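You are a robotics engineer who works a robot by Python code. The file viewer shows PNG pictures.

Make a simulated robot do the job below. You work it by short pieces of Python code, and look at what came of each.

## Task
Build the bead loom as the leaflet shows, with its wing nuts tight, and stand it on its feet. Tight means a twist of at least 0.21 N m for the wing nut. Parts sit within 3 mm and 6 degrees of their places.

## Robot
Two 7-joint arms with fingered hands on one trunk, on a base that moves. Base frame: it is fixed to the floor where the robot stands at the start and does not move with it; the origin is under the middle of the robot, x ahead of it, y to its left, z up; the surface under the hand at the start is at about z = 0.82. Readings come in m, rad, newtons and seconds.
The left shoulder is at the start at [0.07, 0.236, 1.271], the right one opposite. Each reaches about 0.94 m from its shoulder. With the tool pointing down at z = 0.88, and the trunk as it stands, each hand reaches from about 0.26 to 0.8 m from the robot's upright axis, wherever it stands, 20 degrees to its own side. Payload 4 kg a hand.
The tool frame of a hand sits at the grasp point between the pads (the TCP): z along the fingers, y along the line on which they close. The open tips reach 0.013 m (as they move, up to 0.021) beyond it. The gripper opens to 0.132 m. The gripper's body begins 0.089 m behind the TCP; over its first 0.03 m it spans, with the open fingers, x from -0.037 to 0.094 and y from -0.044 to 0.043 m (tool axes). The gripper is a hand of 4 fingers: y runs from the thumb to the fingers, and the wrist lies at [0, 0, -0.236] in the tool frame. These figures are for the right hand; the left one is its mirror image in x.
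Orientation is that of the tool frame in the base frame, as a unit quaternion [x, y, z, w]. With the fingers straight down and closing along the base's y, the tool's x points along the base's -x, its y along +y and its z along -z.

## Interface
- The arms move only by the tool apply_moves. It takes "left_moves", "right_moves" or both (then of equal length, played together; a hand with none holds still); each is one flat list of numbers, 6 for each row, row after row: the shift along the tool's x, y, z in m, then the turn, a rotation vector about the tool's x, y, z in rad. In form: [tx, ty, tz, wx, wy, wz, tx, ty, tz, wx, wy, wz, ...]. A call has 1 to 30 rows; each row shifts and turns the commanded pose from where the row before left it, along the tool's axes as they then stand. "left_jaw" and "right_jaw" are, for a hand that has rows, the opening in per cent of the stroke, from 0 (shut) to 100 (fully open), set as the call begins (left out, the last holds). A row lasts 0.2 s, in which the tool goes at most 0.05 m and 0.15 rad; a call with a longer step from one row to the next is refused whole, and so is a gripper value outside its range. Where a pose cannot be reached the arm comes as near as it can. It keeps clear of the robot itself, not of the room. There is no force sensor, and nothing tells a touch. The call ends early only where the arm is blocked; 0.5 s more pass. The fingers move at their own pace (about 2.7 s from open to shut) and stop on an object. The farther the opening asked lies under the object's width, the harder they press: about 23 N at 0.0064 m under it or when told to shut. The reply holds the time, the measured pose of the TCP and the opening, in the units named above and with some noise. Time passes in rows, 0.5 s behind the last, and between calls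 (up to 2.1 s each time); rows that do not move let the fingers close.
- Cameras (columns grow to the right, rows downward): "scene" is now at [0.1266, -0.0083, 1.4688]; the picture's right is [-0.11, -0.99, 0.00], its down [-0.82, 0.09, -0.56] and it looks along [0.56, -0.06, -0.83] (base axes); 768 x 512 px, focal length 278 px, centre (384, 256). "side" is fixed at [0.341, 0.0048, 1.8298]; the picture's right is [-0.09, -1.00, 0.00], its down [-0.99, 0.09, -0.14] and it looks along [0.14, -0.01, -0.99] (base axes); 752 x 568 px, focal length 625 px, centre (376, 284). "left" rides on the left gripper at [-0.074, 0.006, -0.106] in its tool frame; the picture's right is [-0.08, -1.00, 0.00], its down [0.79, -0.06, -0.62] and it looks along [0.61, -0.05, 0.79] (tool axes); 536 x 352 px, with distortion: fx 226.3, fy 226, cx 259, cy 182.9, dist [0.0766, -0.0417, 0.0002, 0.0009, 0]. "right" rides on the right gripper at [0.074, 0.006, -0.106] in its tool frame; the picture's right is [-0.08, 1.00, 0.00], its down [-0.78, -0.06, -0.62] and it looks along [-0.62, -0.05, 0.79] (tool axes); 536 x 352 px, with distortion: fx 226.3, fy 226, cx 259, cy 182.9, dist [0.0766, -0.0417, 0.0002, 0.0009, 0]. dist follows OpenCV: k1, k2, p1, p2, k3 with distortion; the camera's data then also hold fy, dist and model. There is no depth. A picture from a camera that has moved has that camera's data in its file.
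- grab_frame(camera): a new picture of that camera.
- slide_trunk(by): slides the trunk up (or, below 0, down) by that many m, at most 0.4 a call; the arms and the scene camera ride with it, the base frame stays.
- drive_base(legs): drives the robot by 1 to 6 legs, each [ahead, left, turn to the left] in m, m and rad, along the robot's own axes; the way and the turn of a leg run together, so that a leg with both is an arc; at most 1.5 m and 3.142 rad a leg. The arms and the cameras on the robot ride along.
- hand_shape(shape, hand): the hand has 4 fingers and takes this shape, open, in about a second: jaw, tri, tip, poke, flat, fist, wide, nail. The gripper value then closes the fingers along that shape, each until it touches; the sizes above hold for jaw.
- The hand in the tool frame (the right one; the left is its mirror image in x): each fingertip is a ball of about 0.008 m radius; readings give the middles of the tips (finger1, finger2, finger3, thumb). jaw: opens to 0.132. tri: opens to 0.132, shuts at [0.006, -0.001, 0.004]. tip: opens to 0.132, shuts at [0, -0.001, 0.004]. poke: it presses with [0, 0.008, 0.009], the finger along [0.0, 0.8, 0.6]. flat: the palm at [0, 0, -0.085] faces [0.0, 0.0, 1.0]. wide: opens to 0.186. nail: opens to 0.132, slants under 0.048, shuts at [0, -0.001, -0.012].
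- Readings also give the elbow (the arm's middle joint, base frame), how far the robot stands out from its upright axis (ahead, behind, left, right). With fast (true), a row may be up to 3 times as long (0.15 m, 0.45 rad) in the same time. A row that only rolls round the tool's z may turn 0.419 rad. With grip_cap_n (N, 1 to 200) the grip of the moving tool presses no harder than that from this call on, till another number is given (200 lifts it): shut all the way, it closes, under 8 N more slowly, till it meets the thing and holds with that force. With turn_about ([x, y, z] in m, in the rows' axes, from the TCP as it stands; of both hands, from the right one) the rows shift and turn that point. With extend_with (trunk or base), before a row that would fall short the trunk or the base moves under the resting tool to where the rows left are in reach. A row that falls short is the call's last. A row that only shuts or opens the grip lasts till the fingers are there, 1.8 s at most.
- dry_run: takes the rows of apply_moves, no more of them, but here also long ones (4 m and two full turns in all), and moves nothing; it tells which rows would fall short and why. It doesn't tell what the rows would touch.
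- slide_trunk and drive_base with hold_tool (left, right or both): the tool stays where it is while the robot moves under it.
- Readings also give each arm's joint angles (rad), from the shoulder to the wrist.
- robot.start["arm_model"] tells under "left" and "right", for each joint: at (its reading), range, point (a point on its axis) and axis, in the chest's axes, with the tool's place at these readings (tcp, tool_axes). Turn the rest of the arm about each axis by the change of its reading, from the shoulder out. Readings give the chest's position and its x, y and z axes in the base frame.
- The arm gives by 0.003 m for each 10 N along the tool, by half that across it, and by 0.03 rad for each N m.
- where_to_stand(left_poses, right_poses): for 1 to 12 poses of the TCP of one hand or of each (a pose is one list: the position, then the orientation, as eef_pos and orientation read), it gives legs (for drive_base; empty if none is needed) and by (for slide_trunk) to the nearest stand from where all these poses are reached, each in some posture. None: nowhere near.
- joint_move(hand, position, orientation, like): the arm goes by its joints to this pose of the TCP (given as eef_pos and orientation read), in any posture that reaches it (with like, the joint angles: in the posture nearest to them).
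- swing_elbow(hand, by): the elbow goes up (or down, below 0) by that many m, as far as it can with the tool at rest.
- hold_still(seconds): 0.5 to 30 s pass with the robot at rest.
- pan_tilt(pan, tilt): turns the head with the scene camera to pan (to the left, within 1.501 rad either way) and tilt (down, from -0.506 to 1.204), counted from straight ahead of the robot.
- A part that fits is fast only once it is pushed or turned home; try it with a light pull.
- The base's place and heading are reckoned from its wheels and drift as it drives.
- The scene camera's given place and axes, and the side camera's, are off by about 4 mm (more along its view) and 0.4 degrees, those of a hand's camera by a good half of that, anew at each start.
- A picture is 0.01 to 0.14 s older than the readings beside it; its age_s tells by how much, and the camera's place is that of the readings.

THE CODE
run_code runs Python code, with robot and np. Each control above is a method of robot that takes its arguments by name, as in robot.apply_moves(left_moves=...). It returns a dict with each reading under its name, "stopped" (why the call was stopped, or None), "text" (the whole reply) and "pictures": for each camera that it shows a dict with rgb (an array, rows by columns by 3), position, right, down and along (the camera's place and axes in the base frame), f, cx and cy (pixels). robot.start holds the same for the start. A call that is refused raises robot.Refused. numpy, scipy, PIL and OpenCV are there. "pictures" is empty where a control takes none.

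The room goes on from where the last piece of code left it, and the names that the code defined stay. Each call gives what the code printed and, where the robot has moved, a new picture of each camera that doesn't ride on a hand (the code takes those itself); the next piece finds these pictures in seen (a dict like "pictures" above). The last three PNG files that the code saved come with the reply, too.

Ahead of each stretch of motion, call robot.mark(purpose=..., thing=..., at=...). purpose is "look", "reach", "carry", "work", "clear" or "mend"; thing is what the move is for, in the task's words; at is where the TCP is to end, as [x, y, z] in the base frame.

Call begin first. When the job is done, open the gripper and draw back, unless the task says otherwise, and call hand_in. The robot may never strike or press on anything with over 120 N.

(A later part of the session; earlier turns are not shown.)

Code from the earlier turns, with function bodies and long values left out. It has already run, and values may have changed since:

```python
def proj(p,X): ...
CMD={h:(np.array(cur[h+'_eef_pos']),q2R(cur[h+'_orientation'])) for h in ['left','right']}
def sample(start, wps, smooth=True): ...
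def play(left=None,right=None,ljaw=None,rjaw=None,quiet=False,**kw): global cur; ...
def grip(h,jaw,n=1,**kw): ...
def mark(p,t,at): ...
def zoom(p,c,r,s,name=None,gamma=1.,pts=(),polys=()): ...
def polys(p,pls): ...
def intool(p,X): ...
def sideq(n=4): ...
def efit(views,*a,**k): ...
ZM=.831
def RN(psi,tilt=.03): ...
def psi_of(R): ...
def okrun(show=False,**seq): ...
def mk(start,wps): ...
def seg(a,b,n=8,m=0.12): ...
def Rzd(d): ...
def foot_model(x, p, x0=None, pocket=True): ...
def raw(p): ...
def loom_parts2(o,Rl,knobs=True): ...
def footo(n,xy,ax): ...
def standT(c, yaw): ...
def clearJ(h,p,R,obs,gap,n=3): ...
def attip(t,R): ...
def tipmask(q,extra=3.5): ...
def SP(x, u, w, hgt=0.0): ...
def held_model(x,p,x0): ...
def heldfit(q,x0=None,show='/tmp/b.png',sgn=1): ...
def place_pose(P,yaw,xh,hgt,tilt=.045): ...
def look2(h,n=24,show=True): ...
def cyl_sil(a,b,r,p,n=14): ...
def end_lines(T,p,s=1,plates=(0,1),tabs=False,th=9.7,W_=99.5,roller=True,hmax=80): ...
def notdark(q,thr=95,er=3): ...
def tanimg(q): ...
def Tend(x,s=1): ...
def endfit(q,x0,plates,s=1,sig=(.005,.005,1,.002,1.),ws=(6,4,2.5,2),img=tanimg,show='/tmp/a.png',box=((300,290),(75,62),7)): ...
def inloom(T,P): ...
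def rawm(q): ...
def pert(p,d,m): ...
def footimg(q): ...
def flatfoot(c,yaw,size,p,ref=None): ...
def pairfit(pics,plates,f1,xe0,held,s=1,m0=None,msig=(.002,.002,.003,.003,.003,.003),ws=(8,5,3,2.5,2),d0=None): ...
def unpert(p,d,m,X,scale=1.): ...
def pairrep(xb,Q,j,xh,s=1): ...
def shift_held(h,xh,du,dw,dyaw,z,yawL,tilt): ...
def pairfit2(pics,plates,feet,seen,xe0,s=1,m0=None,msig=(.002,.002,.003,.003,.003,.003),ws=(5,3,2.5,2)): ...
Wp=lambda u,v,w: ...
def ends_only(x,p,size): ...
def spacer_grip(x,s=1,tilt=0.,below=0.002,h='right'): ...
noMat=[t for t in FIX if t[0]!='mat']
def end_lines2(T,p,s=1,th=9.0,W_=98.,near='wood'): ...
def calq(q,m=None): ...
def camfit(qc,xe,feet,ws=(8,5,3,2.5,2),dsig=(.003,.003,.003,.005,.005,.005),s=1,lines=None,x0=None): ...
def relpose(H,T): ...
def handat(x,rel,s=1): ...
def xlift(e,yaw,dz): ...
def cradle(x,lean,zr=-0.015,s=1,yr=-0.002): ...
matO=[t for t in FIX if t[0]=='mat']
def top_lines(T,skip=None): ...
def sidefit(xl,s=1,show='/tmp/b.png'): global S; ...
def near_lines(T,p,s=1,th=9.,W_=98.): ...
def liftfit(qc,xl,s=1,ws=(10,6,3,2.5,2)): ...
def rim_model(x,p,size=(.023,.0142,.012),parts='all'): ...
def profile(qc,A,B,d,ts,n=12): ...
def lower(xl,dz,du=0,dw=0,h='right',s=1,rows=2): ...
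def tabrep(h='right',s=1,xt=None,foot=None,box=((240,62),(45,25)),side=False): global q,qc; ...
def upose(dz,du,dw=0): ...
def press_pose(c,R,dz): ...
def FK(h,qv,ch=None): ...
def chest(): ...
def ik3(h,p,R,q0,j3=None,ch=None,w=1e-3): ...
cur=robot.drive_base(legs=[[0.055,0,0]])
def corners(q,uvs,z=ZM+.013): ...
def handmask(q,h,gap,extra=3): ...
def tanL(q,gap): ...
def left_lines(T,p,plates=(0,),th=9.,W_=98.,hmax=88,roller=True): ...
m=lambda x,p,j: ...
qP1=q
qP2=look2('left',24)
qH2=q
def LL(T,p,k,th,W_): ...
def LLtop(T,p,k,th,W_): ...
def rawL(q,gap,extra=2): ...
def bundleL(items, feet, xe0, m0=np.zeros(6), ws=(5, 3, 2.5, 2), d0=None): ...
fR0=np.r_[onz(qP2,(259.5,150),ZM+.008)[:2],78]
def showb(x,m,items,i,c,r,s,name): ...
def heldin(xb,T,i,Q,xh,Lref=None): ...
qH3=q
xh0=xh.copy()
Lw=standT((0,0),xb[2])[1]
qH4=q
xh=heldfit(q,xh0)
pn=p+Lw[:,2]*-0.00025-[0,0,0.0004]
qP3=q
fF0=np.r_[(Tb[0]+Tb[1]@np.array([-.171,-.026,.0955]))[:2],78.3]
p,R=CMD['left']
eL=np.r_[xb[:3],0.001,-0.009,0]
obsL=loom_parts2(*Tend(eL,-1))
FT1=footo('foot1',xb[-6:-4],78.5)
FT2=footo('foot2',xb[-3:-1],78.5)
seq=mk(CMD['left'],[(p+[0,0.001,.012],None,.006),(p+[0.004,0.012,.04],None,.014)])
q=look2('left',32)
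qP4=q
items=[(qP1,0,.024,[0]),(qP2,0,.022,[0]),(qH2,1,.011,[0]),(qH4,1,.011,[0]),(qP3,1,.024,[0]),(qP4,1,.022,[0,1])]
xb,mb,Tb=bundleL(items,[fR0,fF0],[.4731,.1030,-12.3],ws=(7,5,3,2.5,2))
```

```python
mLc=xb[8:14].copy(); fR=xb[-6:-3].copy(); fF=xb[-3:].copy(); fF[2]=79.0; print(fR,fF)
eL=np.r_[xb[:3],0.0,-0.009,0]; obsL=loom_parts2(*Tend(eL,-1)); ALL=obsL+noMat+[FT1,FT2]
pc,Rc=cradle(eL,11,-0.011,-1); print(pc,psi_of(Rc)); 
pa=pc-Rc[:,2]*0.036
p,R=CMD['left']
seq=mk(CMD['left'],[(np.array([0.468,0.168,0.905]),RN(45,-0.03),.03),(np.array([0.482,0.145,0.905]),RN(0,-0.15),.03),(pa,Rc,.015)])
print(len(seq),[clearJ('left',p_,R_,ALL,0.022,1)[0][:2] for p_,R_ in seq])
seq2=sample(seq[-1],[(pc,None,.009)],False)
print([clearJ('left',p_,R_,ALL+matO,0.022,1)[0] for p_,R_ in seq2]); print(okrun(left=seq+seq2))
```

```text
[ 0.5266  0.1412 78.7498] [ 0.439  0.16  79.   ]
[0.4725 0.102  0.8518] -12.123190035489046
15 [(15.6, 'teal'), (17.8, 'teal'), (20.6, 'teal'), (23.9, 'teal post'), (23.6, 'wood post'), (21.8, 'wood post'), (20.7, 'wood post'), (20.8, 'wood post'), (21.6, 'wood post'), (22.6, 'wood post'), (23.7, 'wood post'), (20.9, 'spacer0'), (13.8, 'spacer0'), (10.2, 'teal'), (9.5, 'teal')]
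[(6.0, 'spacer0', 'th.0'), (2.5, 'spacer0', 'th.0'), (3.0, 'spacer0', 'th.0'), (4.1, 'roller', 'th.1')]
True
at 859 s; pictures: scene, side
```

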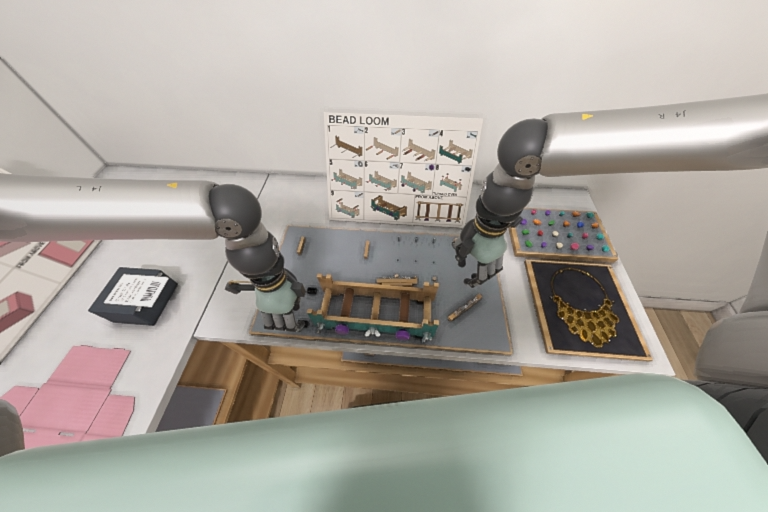

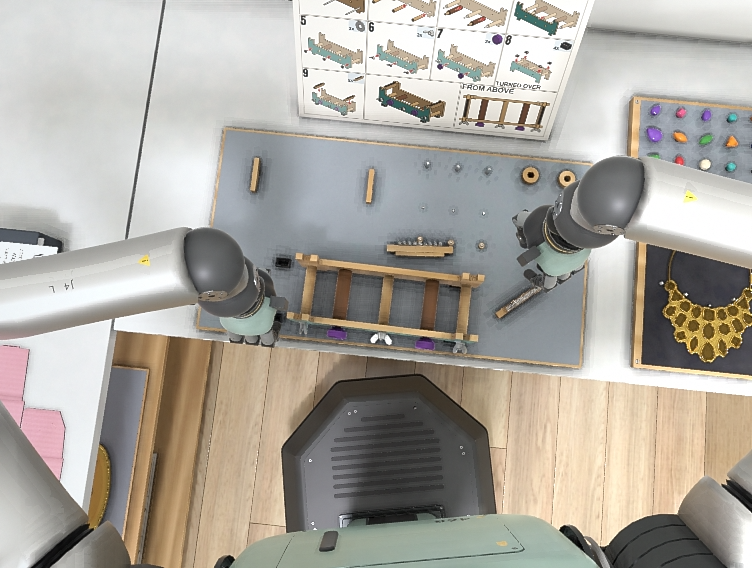

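```python
mark('reach','loom end spacer, to lift the left tabs into the feet',pc)
play(left=seq); print(cur['left_fingertips'])
q=look2('left',24); qA=q; qc=calq(q,mLc)
def rawh(q,h,gap,extra=2): p=raw(q); p['mask']=handmask(q,h,gap,extra); return p
def lfit(qc,x0,gap,ws=(6,4,2.5,2),sig=(.005,.005,2,.003,.03,.01)):
    m=lambda x,p,j:near_lines(Tend(x,-1),p,-1)
    return efit([rawh(qc,'left',gap)],m,np.array(x0,float),sig,ws=ws),m
x,ml=lfit(qc,eL,.022); print(eL)
zoom(qc,(230,130),(140,110),4,'/tmp/a.png',gamma=.7,polys=polys(qc,ml(x,qc,0)+flatfoot(fR[:2],fR[2],[.023,.0142,.012],qc)+flatfoot(fF[:2],fF[2],[.023,.0142,.012],qc)))
T=Tend(x,-1); print('rod in tool',intool(q,T[0]+T[1]@[-.122,0,.04975])*1e3)
S2=sideq(24); zoom(S2,(295,285),(45,50),9,'/tmp/c.png',gamma=.6)
```

```text
left t=862.2 pos [0.474  0.1086 0.8876] err mm [-0.  -0.4  0.5] rot mrad [0.2 5.2 3.7] open 0.0224 q [1.686, 0.658, -1.983, 2.084, -1.045, -0.005, -1.965]
[[-0.0234, 0.0188, 0.005], [0.0001, 0.0184, 0.0053], [0.0237, 0.0185, 0.005], [0.0003, -0.0216, 0.0031]]
  psi 348.16 tcp [0.4731 0.1103 0.8875] pos err [-0.89  1.21  0.4 ] rot err [4.5 8.9 3. ] tips [  0.1  18.4   5.3   0.3 -21.6   3.1]
efit [  0.4716   0.1029 -12.0508   0.001   -0.0087   0.0039] sd [ 0.05  0.08 34.58  0.1   1.47  0.55] rms px 0.25
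[  0.4733   0.1021 -12.1232   0.      -0.009    0.    ]
rod in tool [-0.2871 -2.7332 24.5109]
at 862 s; pictures: scene, side, a.png, c.png
```

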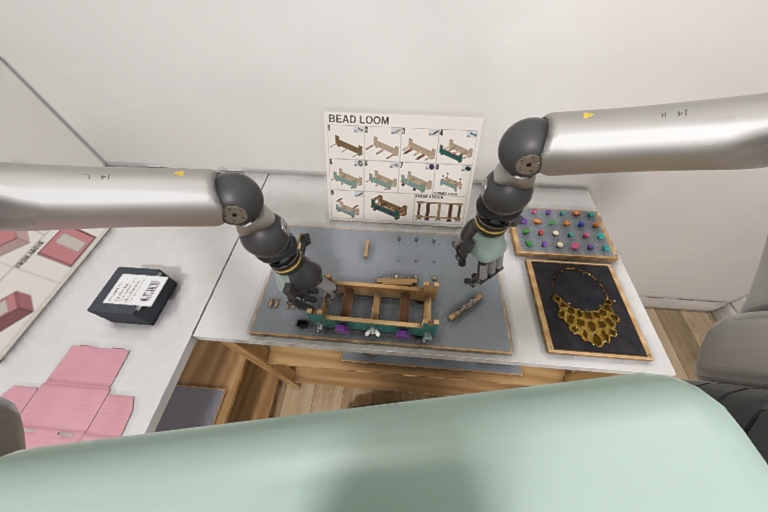

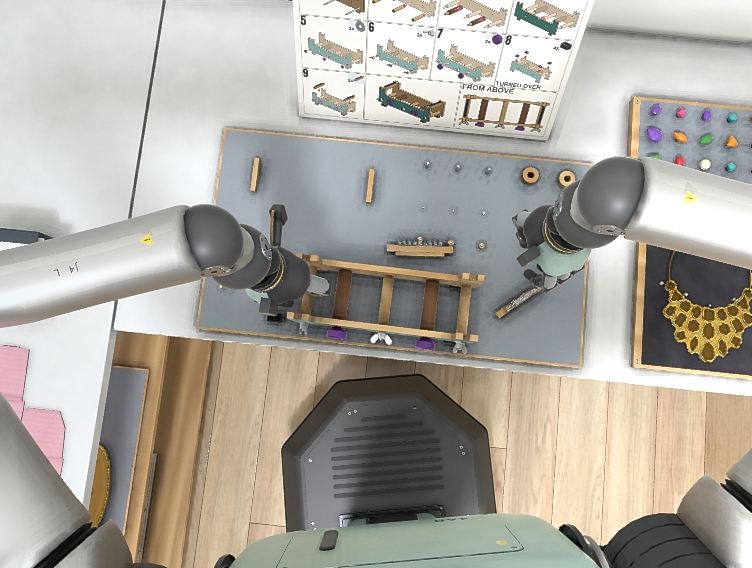

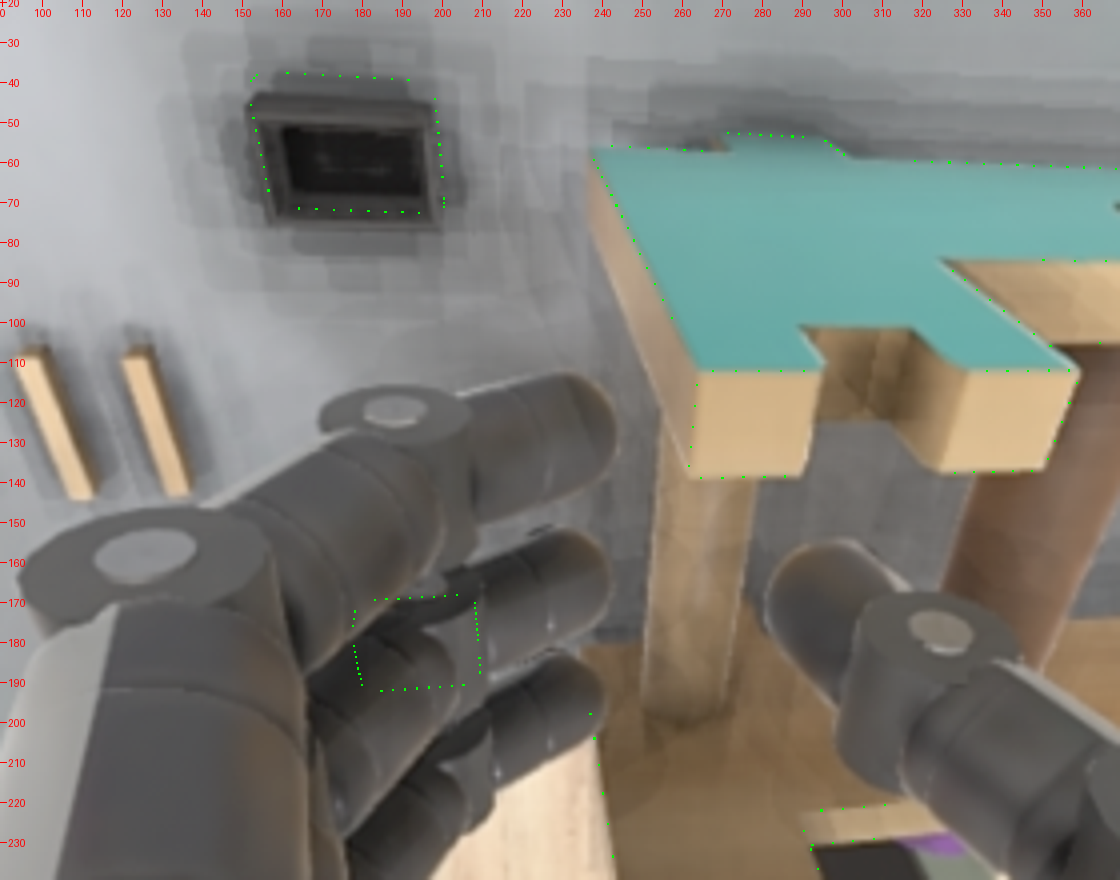

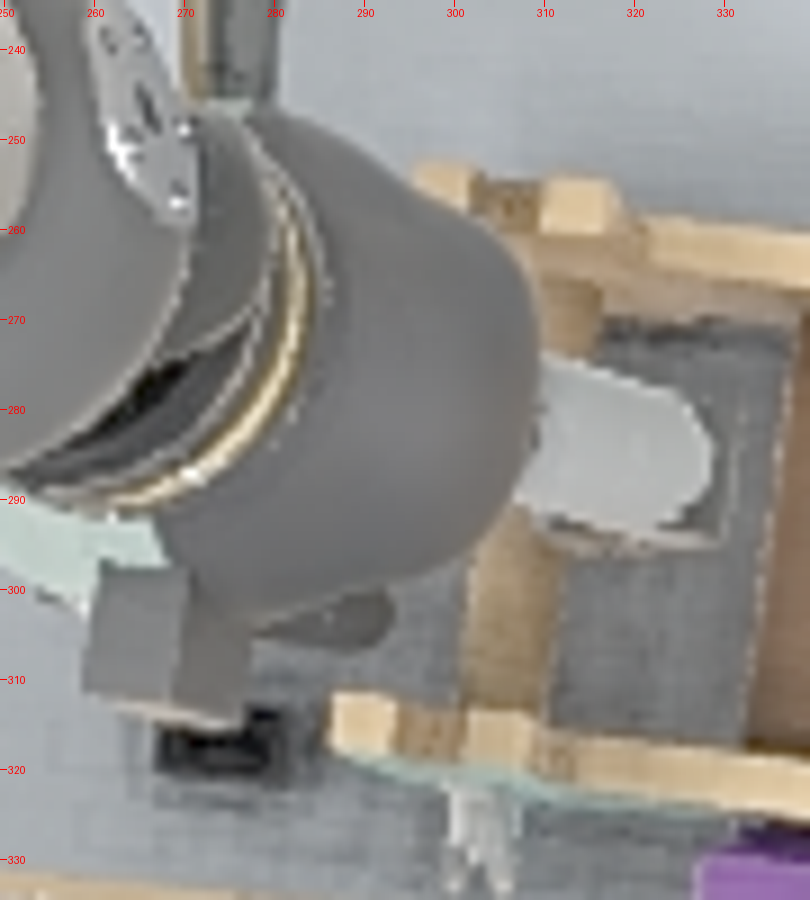

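```python
pcL=pc+Rc[:,1]*-0.0008; pcL[2]=0.8514; RcL=Rc
seq2=sample(CMD['left'],[(pcL,None,.009)],False); assert okrun(left=seq2)
play(left=seq2,grip_cap_n=3); print(cur['left_fingertips'])
q=look2('left',12); qc=calq(q,mLc); xA=x.copy()
x,ml=lfit(qc,xA,.022); T=Tend(x,-1); print('rod in tool',intool(q,T[0]+T[1]@[-.122,0,.04975])*1e3)
zoom(qc,(240,140),(140,110),4,'/tmp/a.png',gamma=.7,polys=polys(qc,ml(x,qc,0)))
```

```text
left t=863.7 pos [0.4726 0.1015 0.8513] err mm [ 0.3  0.2 -0.1] rot mrad [0.2 5.2 3.7] open 0.0224 q [1.639, 0.614, -2.032, 2.042, -0.984, -0.056, -1.981]
[[-0.0234, 0.0188, 0.005], [0.0001, 0.0184, 0.0053], [0.0237, 0.0185, 0.005], [0.0003, -0.0216, 0.0031]]
  psi 348.18 tcp [0.4717 0.1022 0.8506] pos err [-0.65  0.9  -0.81] rot err [3.1 7.3 3.8] tips [  0.1  18.4   5.3   0.3 -21.6   3.1]
efit [  0.4726   0.1025 -12.0617   0.      -0.01     0.0053] sd [ 0.03  0.05 28.94  0.06  0.91  0.55] rms px 0.26
rod in tool [ -0.6864  -1.9465 -12.2888]
at 864 s; pictures: scene, side, a.png
```

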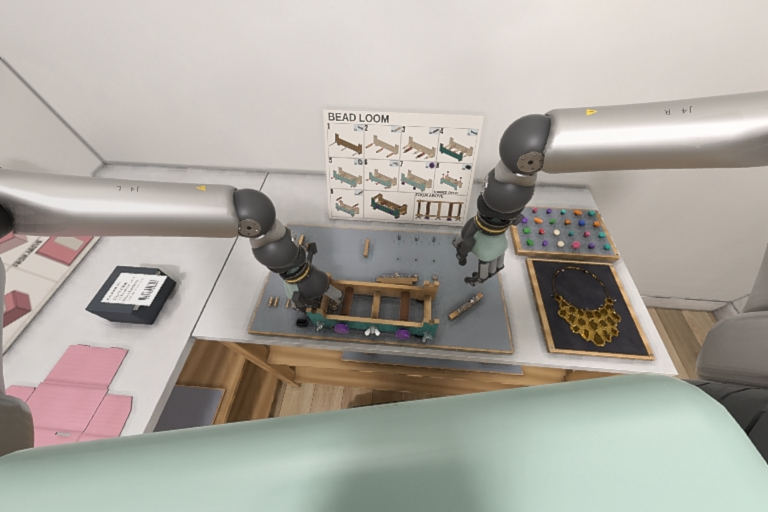

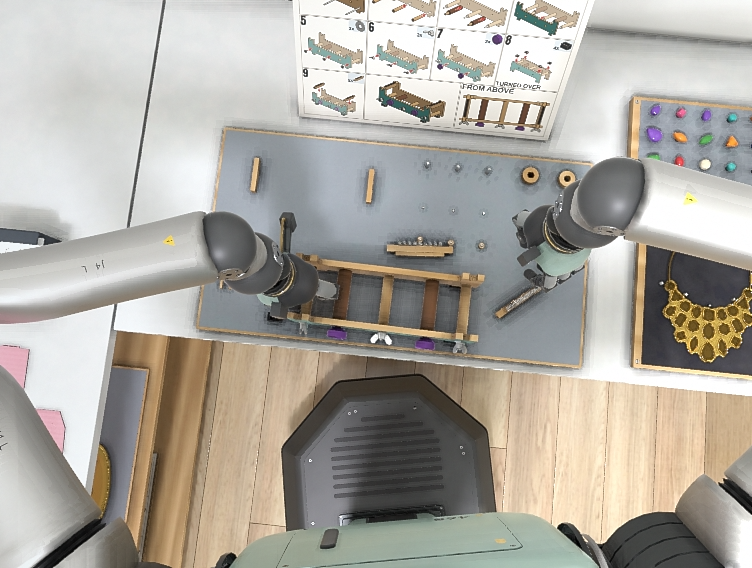

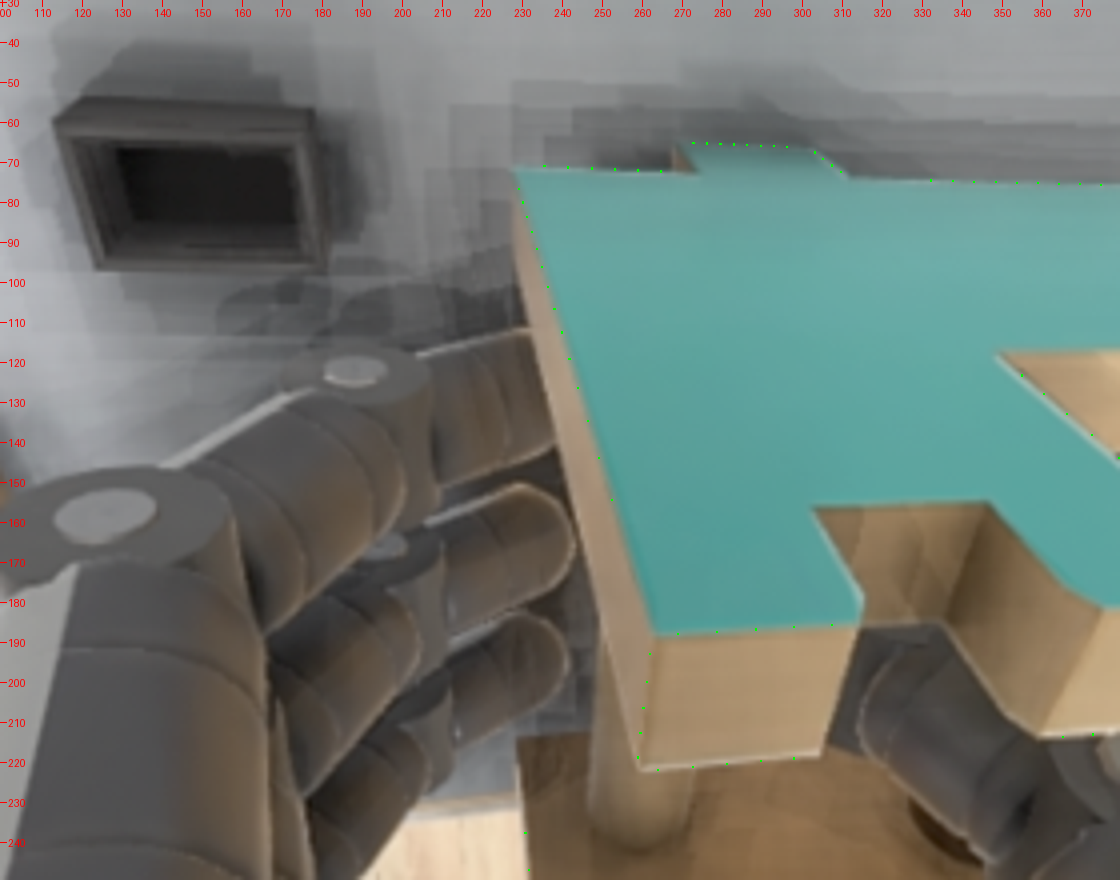

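```python
qB=q; xB=x.copy()
pf=rawh(qc,'left',.022); ff0=np.r_[fR,.0232,.0143,.012]
xf=efit([pf],lambda x,p,j:foot_model(x,p,ff0),ff0,(.003,.003,3,.0003,.0003,.0002),ws=(6,4,3,2.5)); print('rear foot in loom',inloom(T,np.r_[xf[:2],ZM+.006]),xf[2]-90-x[2])
mark('carry','loom: left tabs over the two feet',pcL+[0.013,0.06,0])
grip('left',0.0,1,grip_cap_n=3); print(cur['left_fingertips'])
xl0=np.r_[eL[:3],0,-0.009,0]
seq,xt=lower(xl0,19,h='left',s=-1,rows=4)
rel=relpose(seq[-1],Tend(xt,-1)); Lw=standT((0,0),xt[2])[1]
xt2=xt.copy(); xt2[:2]+=-Lw[:2,0]*0.047+Lw[:2,2]*0.0005
ks=[.06,.18,.34,.5,.66,.82,.94,1]
seqd=[handat(xt+(xt2-xt)*k,rel,-1) for k in ks]
assert okrun(left=seq+seqd)
play(left=seq); print(cur['left_fingertips'])
q=look2('left',12); qc=calq(q,mLc); x,ml=lfit(qc,xt-[0,0,0,.002,.008,0],.0); T=Tend(x,-1); print('rod in tool',intool(q,T[0]+T[1]@[-.122,0,.04975])*1e3)
print('tab heights',[round((T[0]+T[1]@np.array([-u,-32,w])*1e-3)[2]*1e3-ZM*1e3,1) for w in (5,94) for u in (101,119)])
zoom(qc,(240,140),(140,110),4,'/tmp/a.png',gamma=.7,polys=polys(qc,ml(x,qc,0)))
```

```text
efit [ 0.5257  0.1427 79.2219  0.0221  0.0141  0.012 ] sd [  0.11   0.07 457.76   0.13   0.21   0.19] rms px 0.65
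rear foot in loom [-172.7   -25.74    6.36] 1.283548530242781
left t=865.1 pos [0.4726 0.1017 0.8515] err mm [0.3 0.4 0.1] rot mrad [0.2 5.2 3.7] open 0.0026 q [1.639, 0.616, -2.032, 2.044, -0.984, -0.056, -1.981]
[[-0.0228, 0.0069, 0.0046], [0.0002, 0.0048, 0.0051], [0.0233, 0.0058, 0.0046], [0.0001, -0.0128, 0.0029]]
left t=866.3 pos [0.4721 0.0986 0.8705] err mm [ 0.3 -0.   0.1] rot mrad [-0.4  3.  -3.5] open 0.0025 q [1.688, 0.552, -2.014, 2.065, -1.07, -0.049, -1.892]
[[-0.0231, 0.0057, 0.0038], [0.0002, 0.0048, 0.0051], [0.0233, 0.0058, 0.0046], [-0.0002, -0.012, 0.0031]]
  psi 347.68 tcp [0.4716 0.1006 0.87  ] pos err [-0.2   1.93 -0.33] rot err [ 0.3  4.1 -4. ] tips [  0.2   4.8   5.1  -0.2 -12.    3.1]
efit [  0.4722   0.1007 -12.2256   0.0192   0.0641   0.0062] sd [ 0.04  0.05 32.77  0.05  1.04  0.46] rms px 0.22
rod in tool [ -0.5879  -1.2387 -12.0742]
tab heights [np.float64(18.2), np.float64(19.3), np.float64(17.6), np.float64(18.8)]
at 866 s; pictures: scene, side, a.png
```

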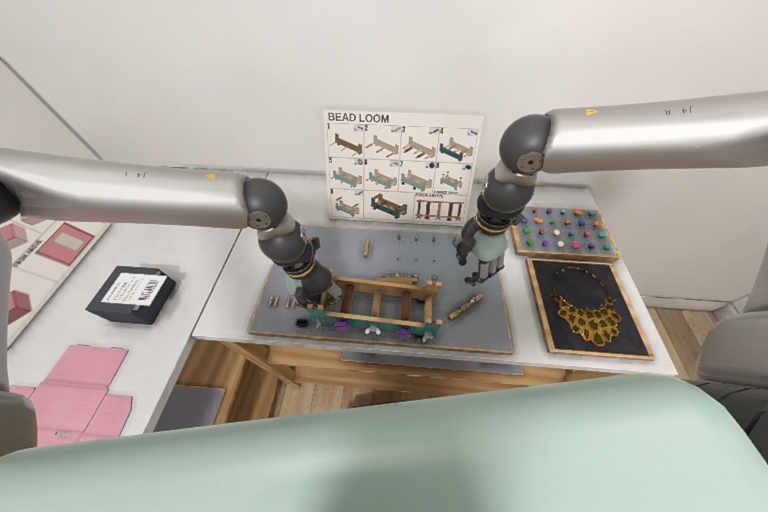

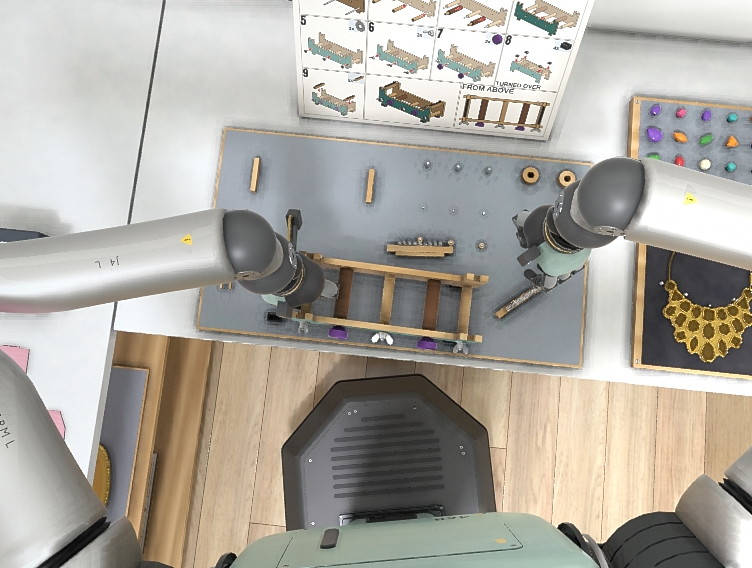

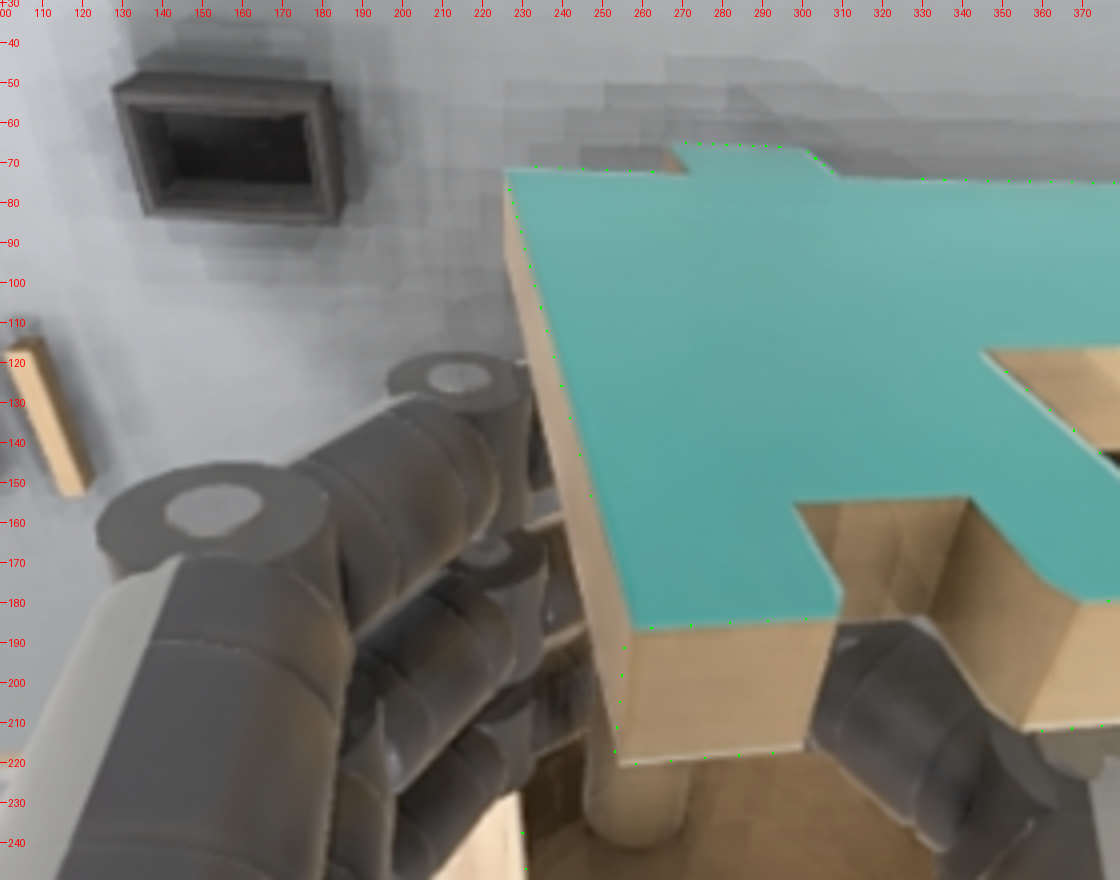

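```python
qC=q; xC=x.copy()
ff0=np.r_[fR,.0232,.0143,.012]
xf=efit([rawh(qc,'left',0)],lambda x,p,j:foot_model(x,p,ff0),ff0,(.003,.003,3,.0002,.0002,.0002),ws=(6,4,3,2.5)); 
Tf=Tend(np.r_[x[:3],0,0,0],-1); print('rear foot in level loom frame',inloom(Tf,np.r_[xf[:2],ZM+.006]),xf[2]-90-x[2])
play(left=seqd); print(cur['left_fingertips'])
q=look2('left',16); qc=calq(q,mLc); x,ml=lfit(qc,xC+xt2-xt,.0); T=Tend(x,-1); print('rod in tool',intool(q,T[0]+T[1]@[-.122,0,.04975])*1e3)
print('tab heights',[round((T[0]+T[1]@np.array([-u,-32,w])*1e-3)[2]*1e3-ZM*1e3,1) for w in (5,94) for u in (101,119)])
zoom(qc,(260,75),(60,40),9,'/tmp/a.png',gamma=.6,polys=polys(qc,ml(x,qc,0)+flatfoot(xf[:2],xf[2],xf[3:6],qc)))
print(sidefit(x,-1))
```

```text
efit [ 0.5248  0.1427 78.189   0.0236  0.0145  0.0124] sd [  0.06   0.1  394.95   0.14   0.12   0.39] rms px 0.35
rear foot in level loom frame [-174.22  -26.      7.32] 0.41464447534600524
left t=868.4 pos [0.4812 0.1438 0.8707] err mm [ 0.  -0.9  0.3] rot mrad [-0.4  3.  -3.5] open 0.0028 q [1.707, 0.675, -2.04, 2.072, -1.07, -0.033, -2.009]
[[-0.0231, 0.0057, 0.0038], [0.0002, 0.0048, 0.0051], [0.0233, 0.0058, 0.0046], [-0.0002, -0.012, 0.0031]]
  psi 347.76 tcp [0.4815 0.1449 0.8711] pos err [0.35 0.22 0.76] rot err [-1.9  3.8 -2.4] tips [  0.2   4.8   5.1  -0.2 -12.    3.1]
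efit [  0.4822   0.1448 -12.2498   0.0202   0.0668   0.0066] sd [ 0.03  0.05 33.12  0.05  1.27  0.47] rms px 0.23
rod in tool [ -0.6298  -1.4837 -11.9788]
tab heights [np.float64(19.1), np.float64(20.3), np.float64(18.6), np.float64(19.8)]
efit [  0.4823   0.144  -12.1048] sd [ 0.14  0.14 48.31] rms px 0.23
[  0.4823   0.144  -12.1048]
at 868 s; pictures: scene, side, a.png, b.png
```

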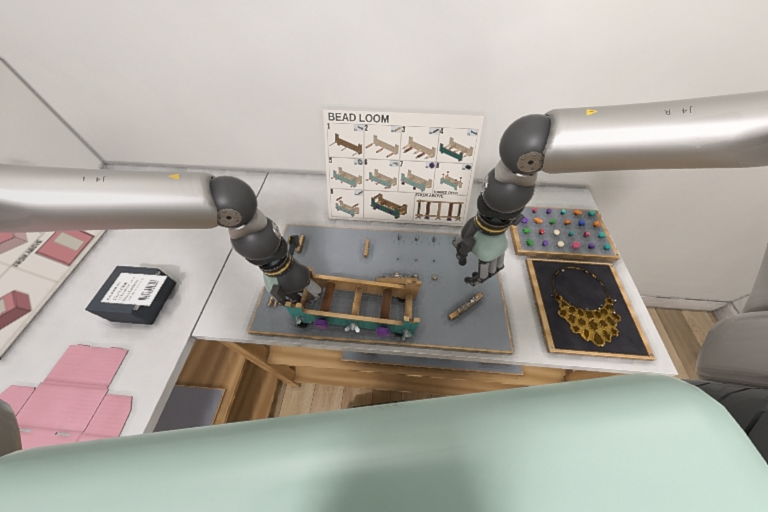

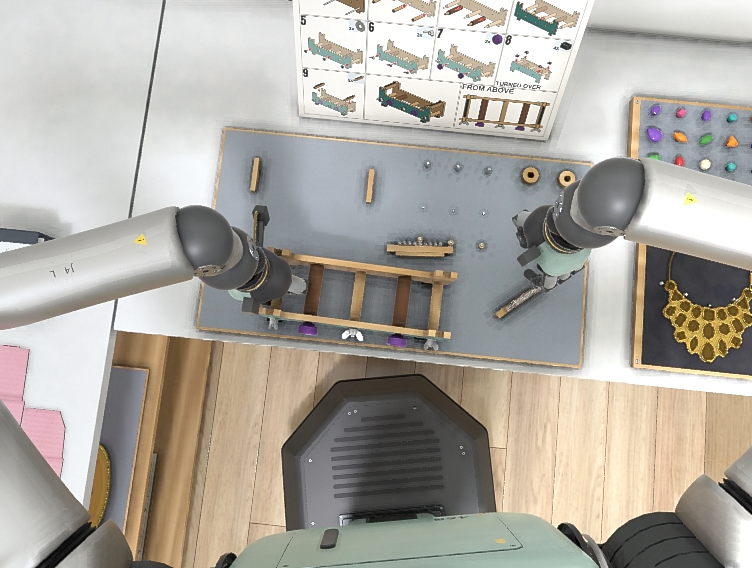

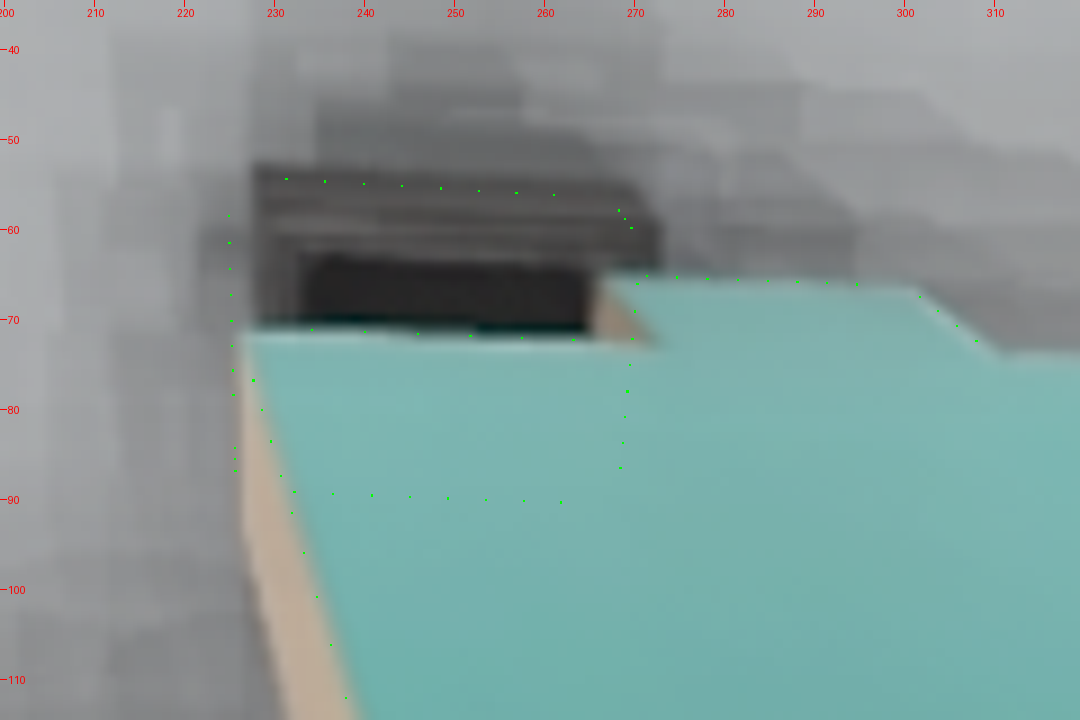

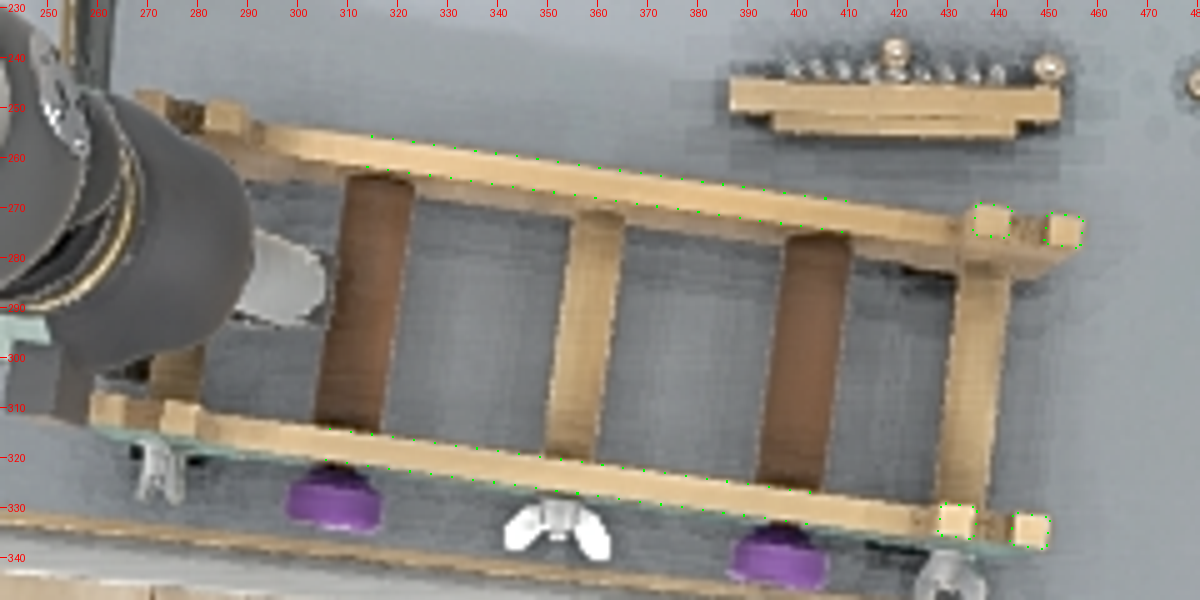

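```python
def rimlines(f,p,L=.0231,Wd=.0143,H=.012):
    R=Rzd(f[2]); c=np.r_[f[:2],ZM]; P=lambda a,b,h:c+R@np.array([a,b,h])   # a: outboard (+y), b: toward the robot
    return [seg(P(-L/2,-Wd/2,0),P(L/2,-Wd/2,0),14,.08),seg(P(L/2,-Wd/2,H),P(L/2,-Wd/2+.0045,H),5,.15),seg(P(-L/2,-Wd/2,H),P(-L/2,-Wd/2+.002,H),3,.2),seg(P(-L/2,-Wd/2,0),P(-L/2,-Wd/2,H),4,.2)]
def tabL(x0,f0,n=16,show=True,zc=None,rim=True):
    global q,qc
    q=look2('left',n); qc=calq(q,mLc)
    dzc=(CMD['left'][0][2]+0.0001-q['tool'][0][2]) if zc is None else zc    # take the height from the command, not from the noisy reading
    qc['position']=qc['position']+[0,0,dzc]; qc['tool']=(q['tool'][0]+[0,0,dzc],q['tool'][1])
    x,ml=lfit(qc,x0,.0,ws=(6,4,2.5,2)); T=Tend(x,-1)
    f=efit([raw(qc)],lambda f,p,j:rimlines(f,p),np.array(f0,float),(.003,.003,.7),ws=(4,3,2,1.5),verbose=False)
    L_=standT((0,0),x[2])[1]; tb=T[0]+T[1]@np.array([-.110,-.032,.00525]); d=np.r_[f[:2],0]-tb
    print('foot - tab: outboard %.2f  toward robot %.2f  yaw %.2f'%(-d@L_[:,0]*1e3,d@L_[:,2]*1e3,f[2]-90-x[2]),'loom yaw %.2f'%x[2],'tab heights',[float(round((T[0]+T[1]@np.array([-u,-32,w])*1e-3)[2]*1e3-ZM*1e3,1)) for w in (5,94) for u in (101,119)],'rod in tool',(intool(qc,T[0]+T[1]@[-.122,0,.04975])*1e3).round(1))
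    uv=proj(qc,np.r_[f[:2],ZM+.012])
    if show: zoom(qc,(uv[0]+8,66),(45,25),12,'/tmp/a.png',gamma=.6,polys=polys(qc,(ml(x,qc,0)+rimlines(f,qc)) if rim else []))
    return x,f
x,f=tabL(x,[.5257,.1415,78.6])
```

```text
psi 347.76 tcp [0.4815 0.1449 0.8711] pos err [0.35 0.22 0.76] rot err [-1.9  3.8 -2.4] tips [  0.2   4.8   5.1  -0.2 -12.    3.1]
efit [  0.4822   0.1448 -12.2628   0.0195   0.0674   0.0068] sd [ 0.03  0.05 32.08  0.05  1.19  0.48] rms px 0.24
foot - tab: outboard 15.60  toward robot 1.57  yaw 1.15 loom yaw -12.26 tab heights [18.5, 19.7, 17.9, 19.1] rod in tool [ -0.6  -1.5 -12. ]
at 868 s; pictures: a.png
```

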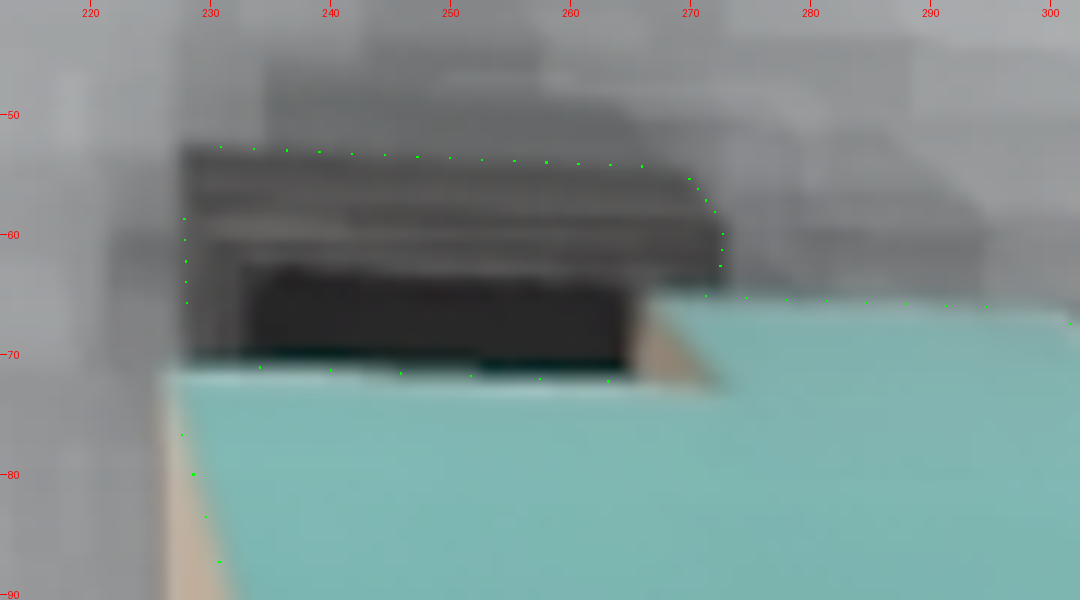

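```python
def tabmove(x,du=0,dw=0,dz=0,dyaw=0,ks=(.5,1),h='left'):
    """shift of the middle between the two left tabs' bottoms: du outboard, dw toward the robot, dz up (mm)"""
    mid=np.array([-.110,-.032,.04975]); T0=Tend(x,-1); rel=relpose(CMD[h],T0); c0=T0[0]+T0[1]@mid; L_=standT((0,0),x[2])[1]; out=[]
    for k in ks:
        xt=np.array(x,float); xt[2]+=dyaw*k; xt[4]+=dz*k*1e-3/0.229
        c=c0+(-L_[:,0]*du+L_[:,2]*dw+np.array([0,0,dz]))*1e-3*k; T1=Tend(xt,-1); e=c-(T1[0]+T1[1]@mid); xt[:2]+=e[:2]; xt[3]+=e[2]
        out.append(handat(xt,rel,-1))
    return out,xt
# a turn of +0.4 deg moves the rear tab outboard by 0.31 mm
seq,xt=tabmove(x,15.4,1.45,-3.5,0.4,ks=(.2,.5,.8,.95,1)); assert okrun(left=seq)
play(left=seq); x,f=tabL(xt,f)
```

```text
left t=869.6 pos [0.4843 0.1612 0.8664] err mm [ 1.3  0.9 -0.3] rot mrad [ 5.   3.4 -0.4] open 0.0028 q [1.703, 0.726, -2.053, 2.068, -1.059, -0.035, -2.056]
  psi 348.26 tcp [0.4828 0.1617 0.8663] pos err [-0.21  1.34 -0.4 ] rot err [ 6.7  2.9 -0.8] tips [  0.2   4.8   5.1  -0.2 -12.    3.1]
efit [  0.4835   0.1617 -11.7771   0.0159   0.0497   0.0062] sd [ 0.03  0.05 32.82  0.05  1.14  0.47] rms px 0.22
foot - tab: outboard -1.26  toward robot -0.28  yaw 0.59 loom yaw -11.78 tab heights [15.2, 16.1, 14.6, 15.5] rod in tool [ -0.6  -1.4 -12. ]
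at 870 s; pictures: scene, side, a.png
```

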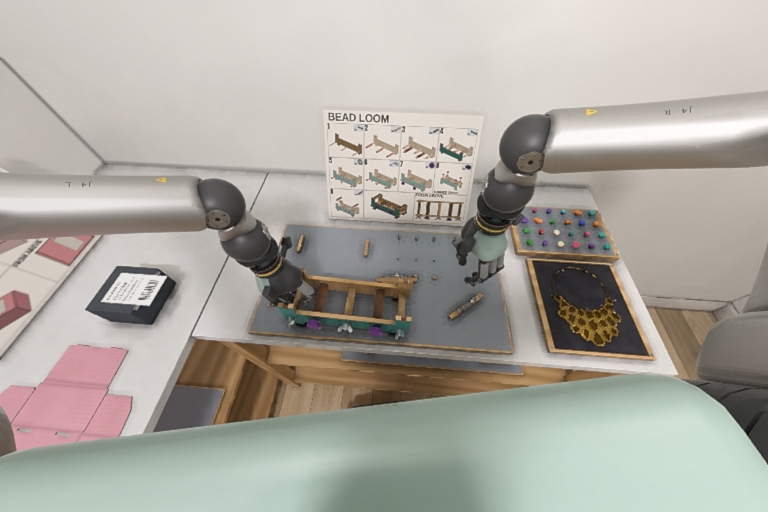

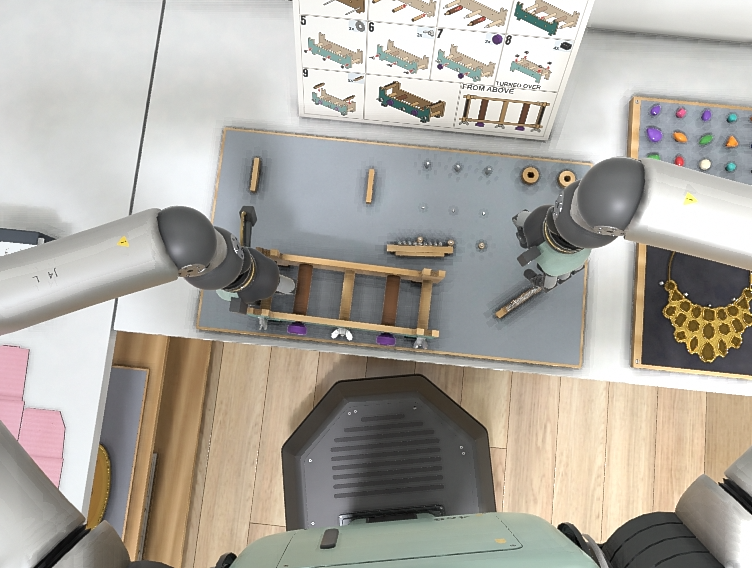

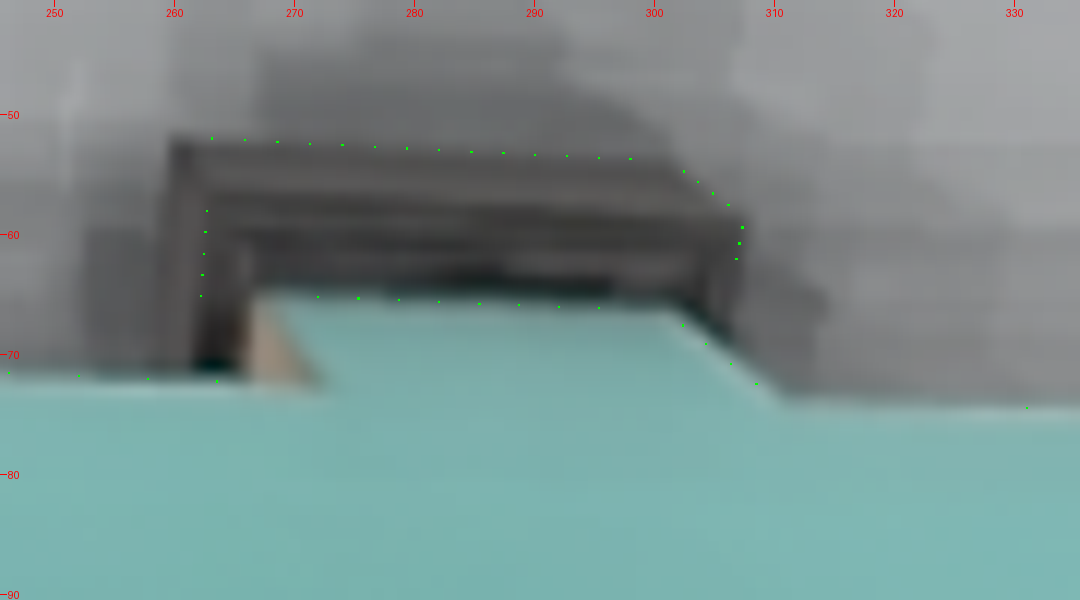

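```python
seq,xt=tabmove(x,-1.5,-0.3,-2.0,0.0,ks=(.6,1)); assert okrun(left=seq)
play(left=seq); x,f=tabL(xt,f)
```

```text
left t=870.3 pos [0.4832 0.1605 0.8652] err mm [0.2 1.5 0.6] rot mrad [ 1.8  4.9 -0.7] open 0.0024 q [1.696, 0.733, -2.053, 2.065, -1.049, -0.031, -2.066]
  psi 348.29 tcp [0.4829 0.1607 0.8636] pos err [-0.14  1.67 -1.02] rot err [ 2.8  4.1 -0.4] tips [  0.2   4.8   5.1  -0.2 -12.    3.1]
efit [  0.4838   0.1618 -11.7791   0.0142   0.0438   0.0057] sd [ 0.03  0.05 31.37  0.05  1.03  0.45] rms px 0.22
foot - tab: outboard -1.20  toward robot -0.14  yaw 0.52 loom yaw -11.78 tab heights [13.6, 14.3, 13.1, 13.8] rod in tool [ -0.6  -0.5 -12.5]
at 870 s; pictures: scene, side, a.png
```

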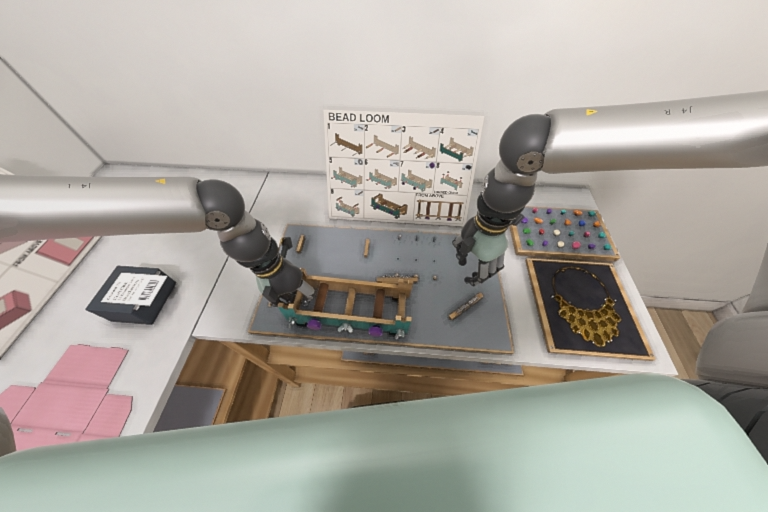

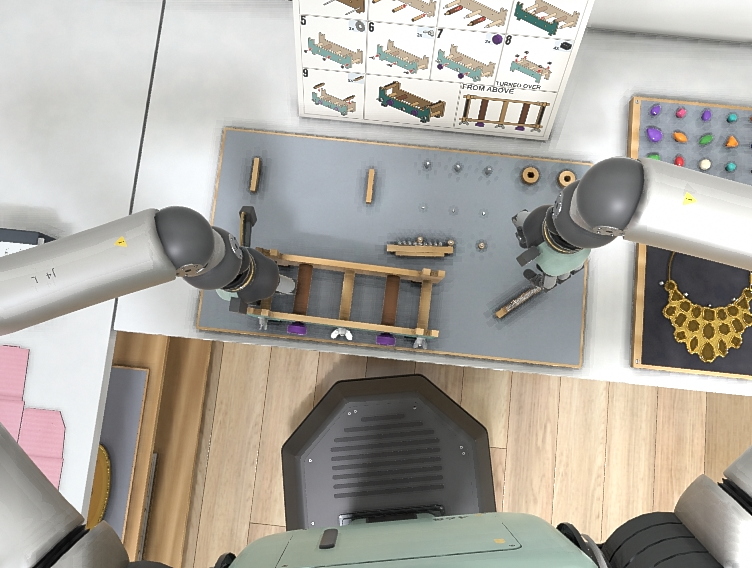

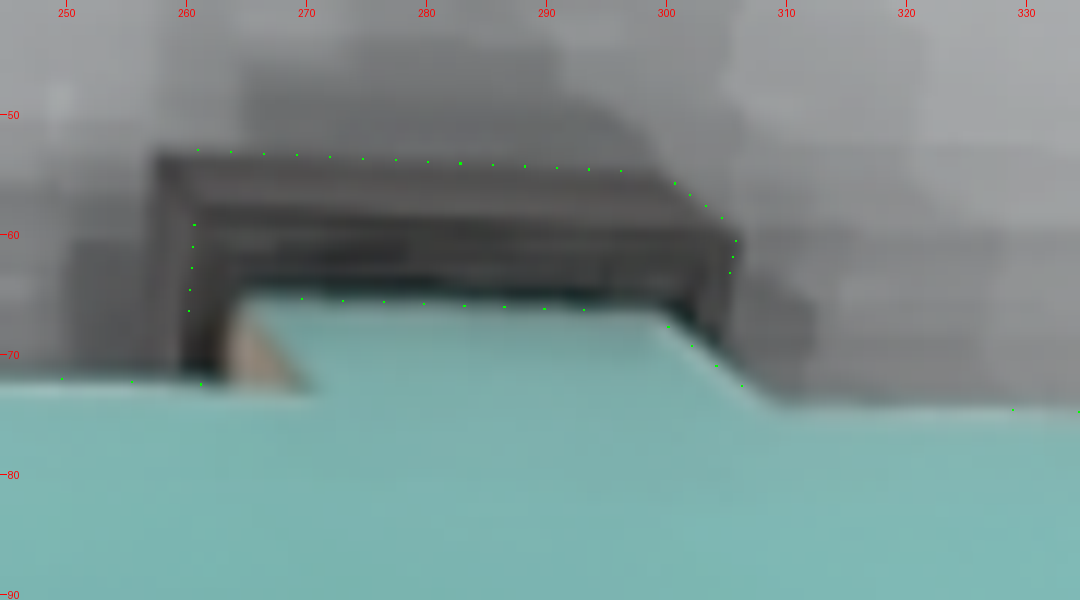

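```python
seq,xt=tabmove(x,-1.3,-0.1,-0.3,0.0,ks=(1,)); 
play(left=seq); x,f=tabL(xt,f)
```

```text
left t=871.0 pos [0.4826 0.1591 0.8652] err mm [-0.3  1.4  0.9] rot mrad [ 3.   4.6 -0.7] open 0.0016 q [1.695, 0.73, -2.051, 2.065, -1.049, -0.033, -2.065]
  psi 348.21 tcp [0.4822 0.161  0.8652] pos err [-0.66  3.27  0.85] rot err [ 3.3  4.6 -1.9] tips [  0.2   4.8   5.1  -0.4 -11.4   3.3]
efit [  0.4832   0.163  -11.9348   0.0141   0.0448   0.0053] sd [ 0.03  0.05 33.31  0.05  1.11  0.47] rms px 0.19
foot - tab: outboard -1.07  toward robot -0.03  yaw 0.50 loom yaw -11.93 tab heights [13.4, 14.2, 13.0, 13.8] rod in tool [ -0.5   0.3 -12.9]
at 871 s; pictures: scene, side, a.png
```

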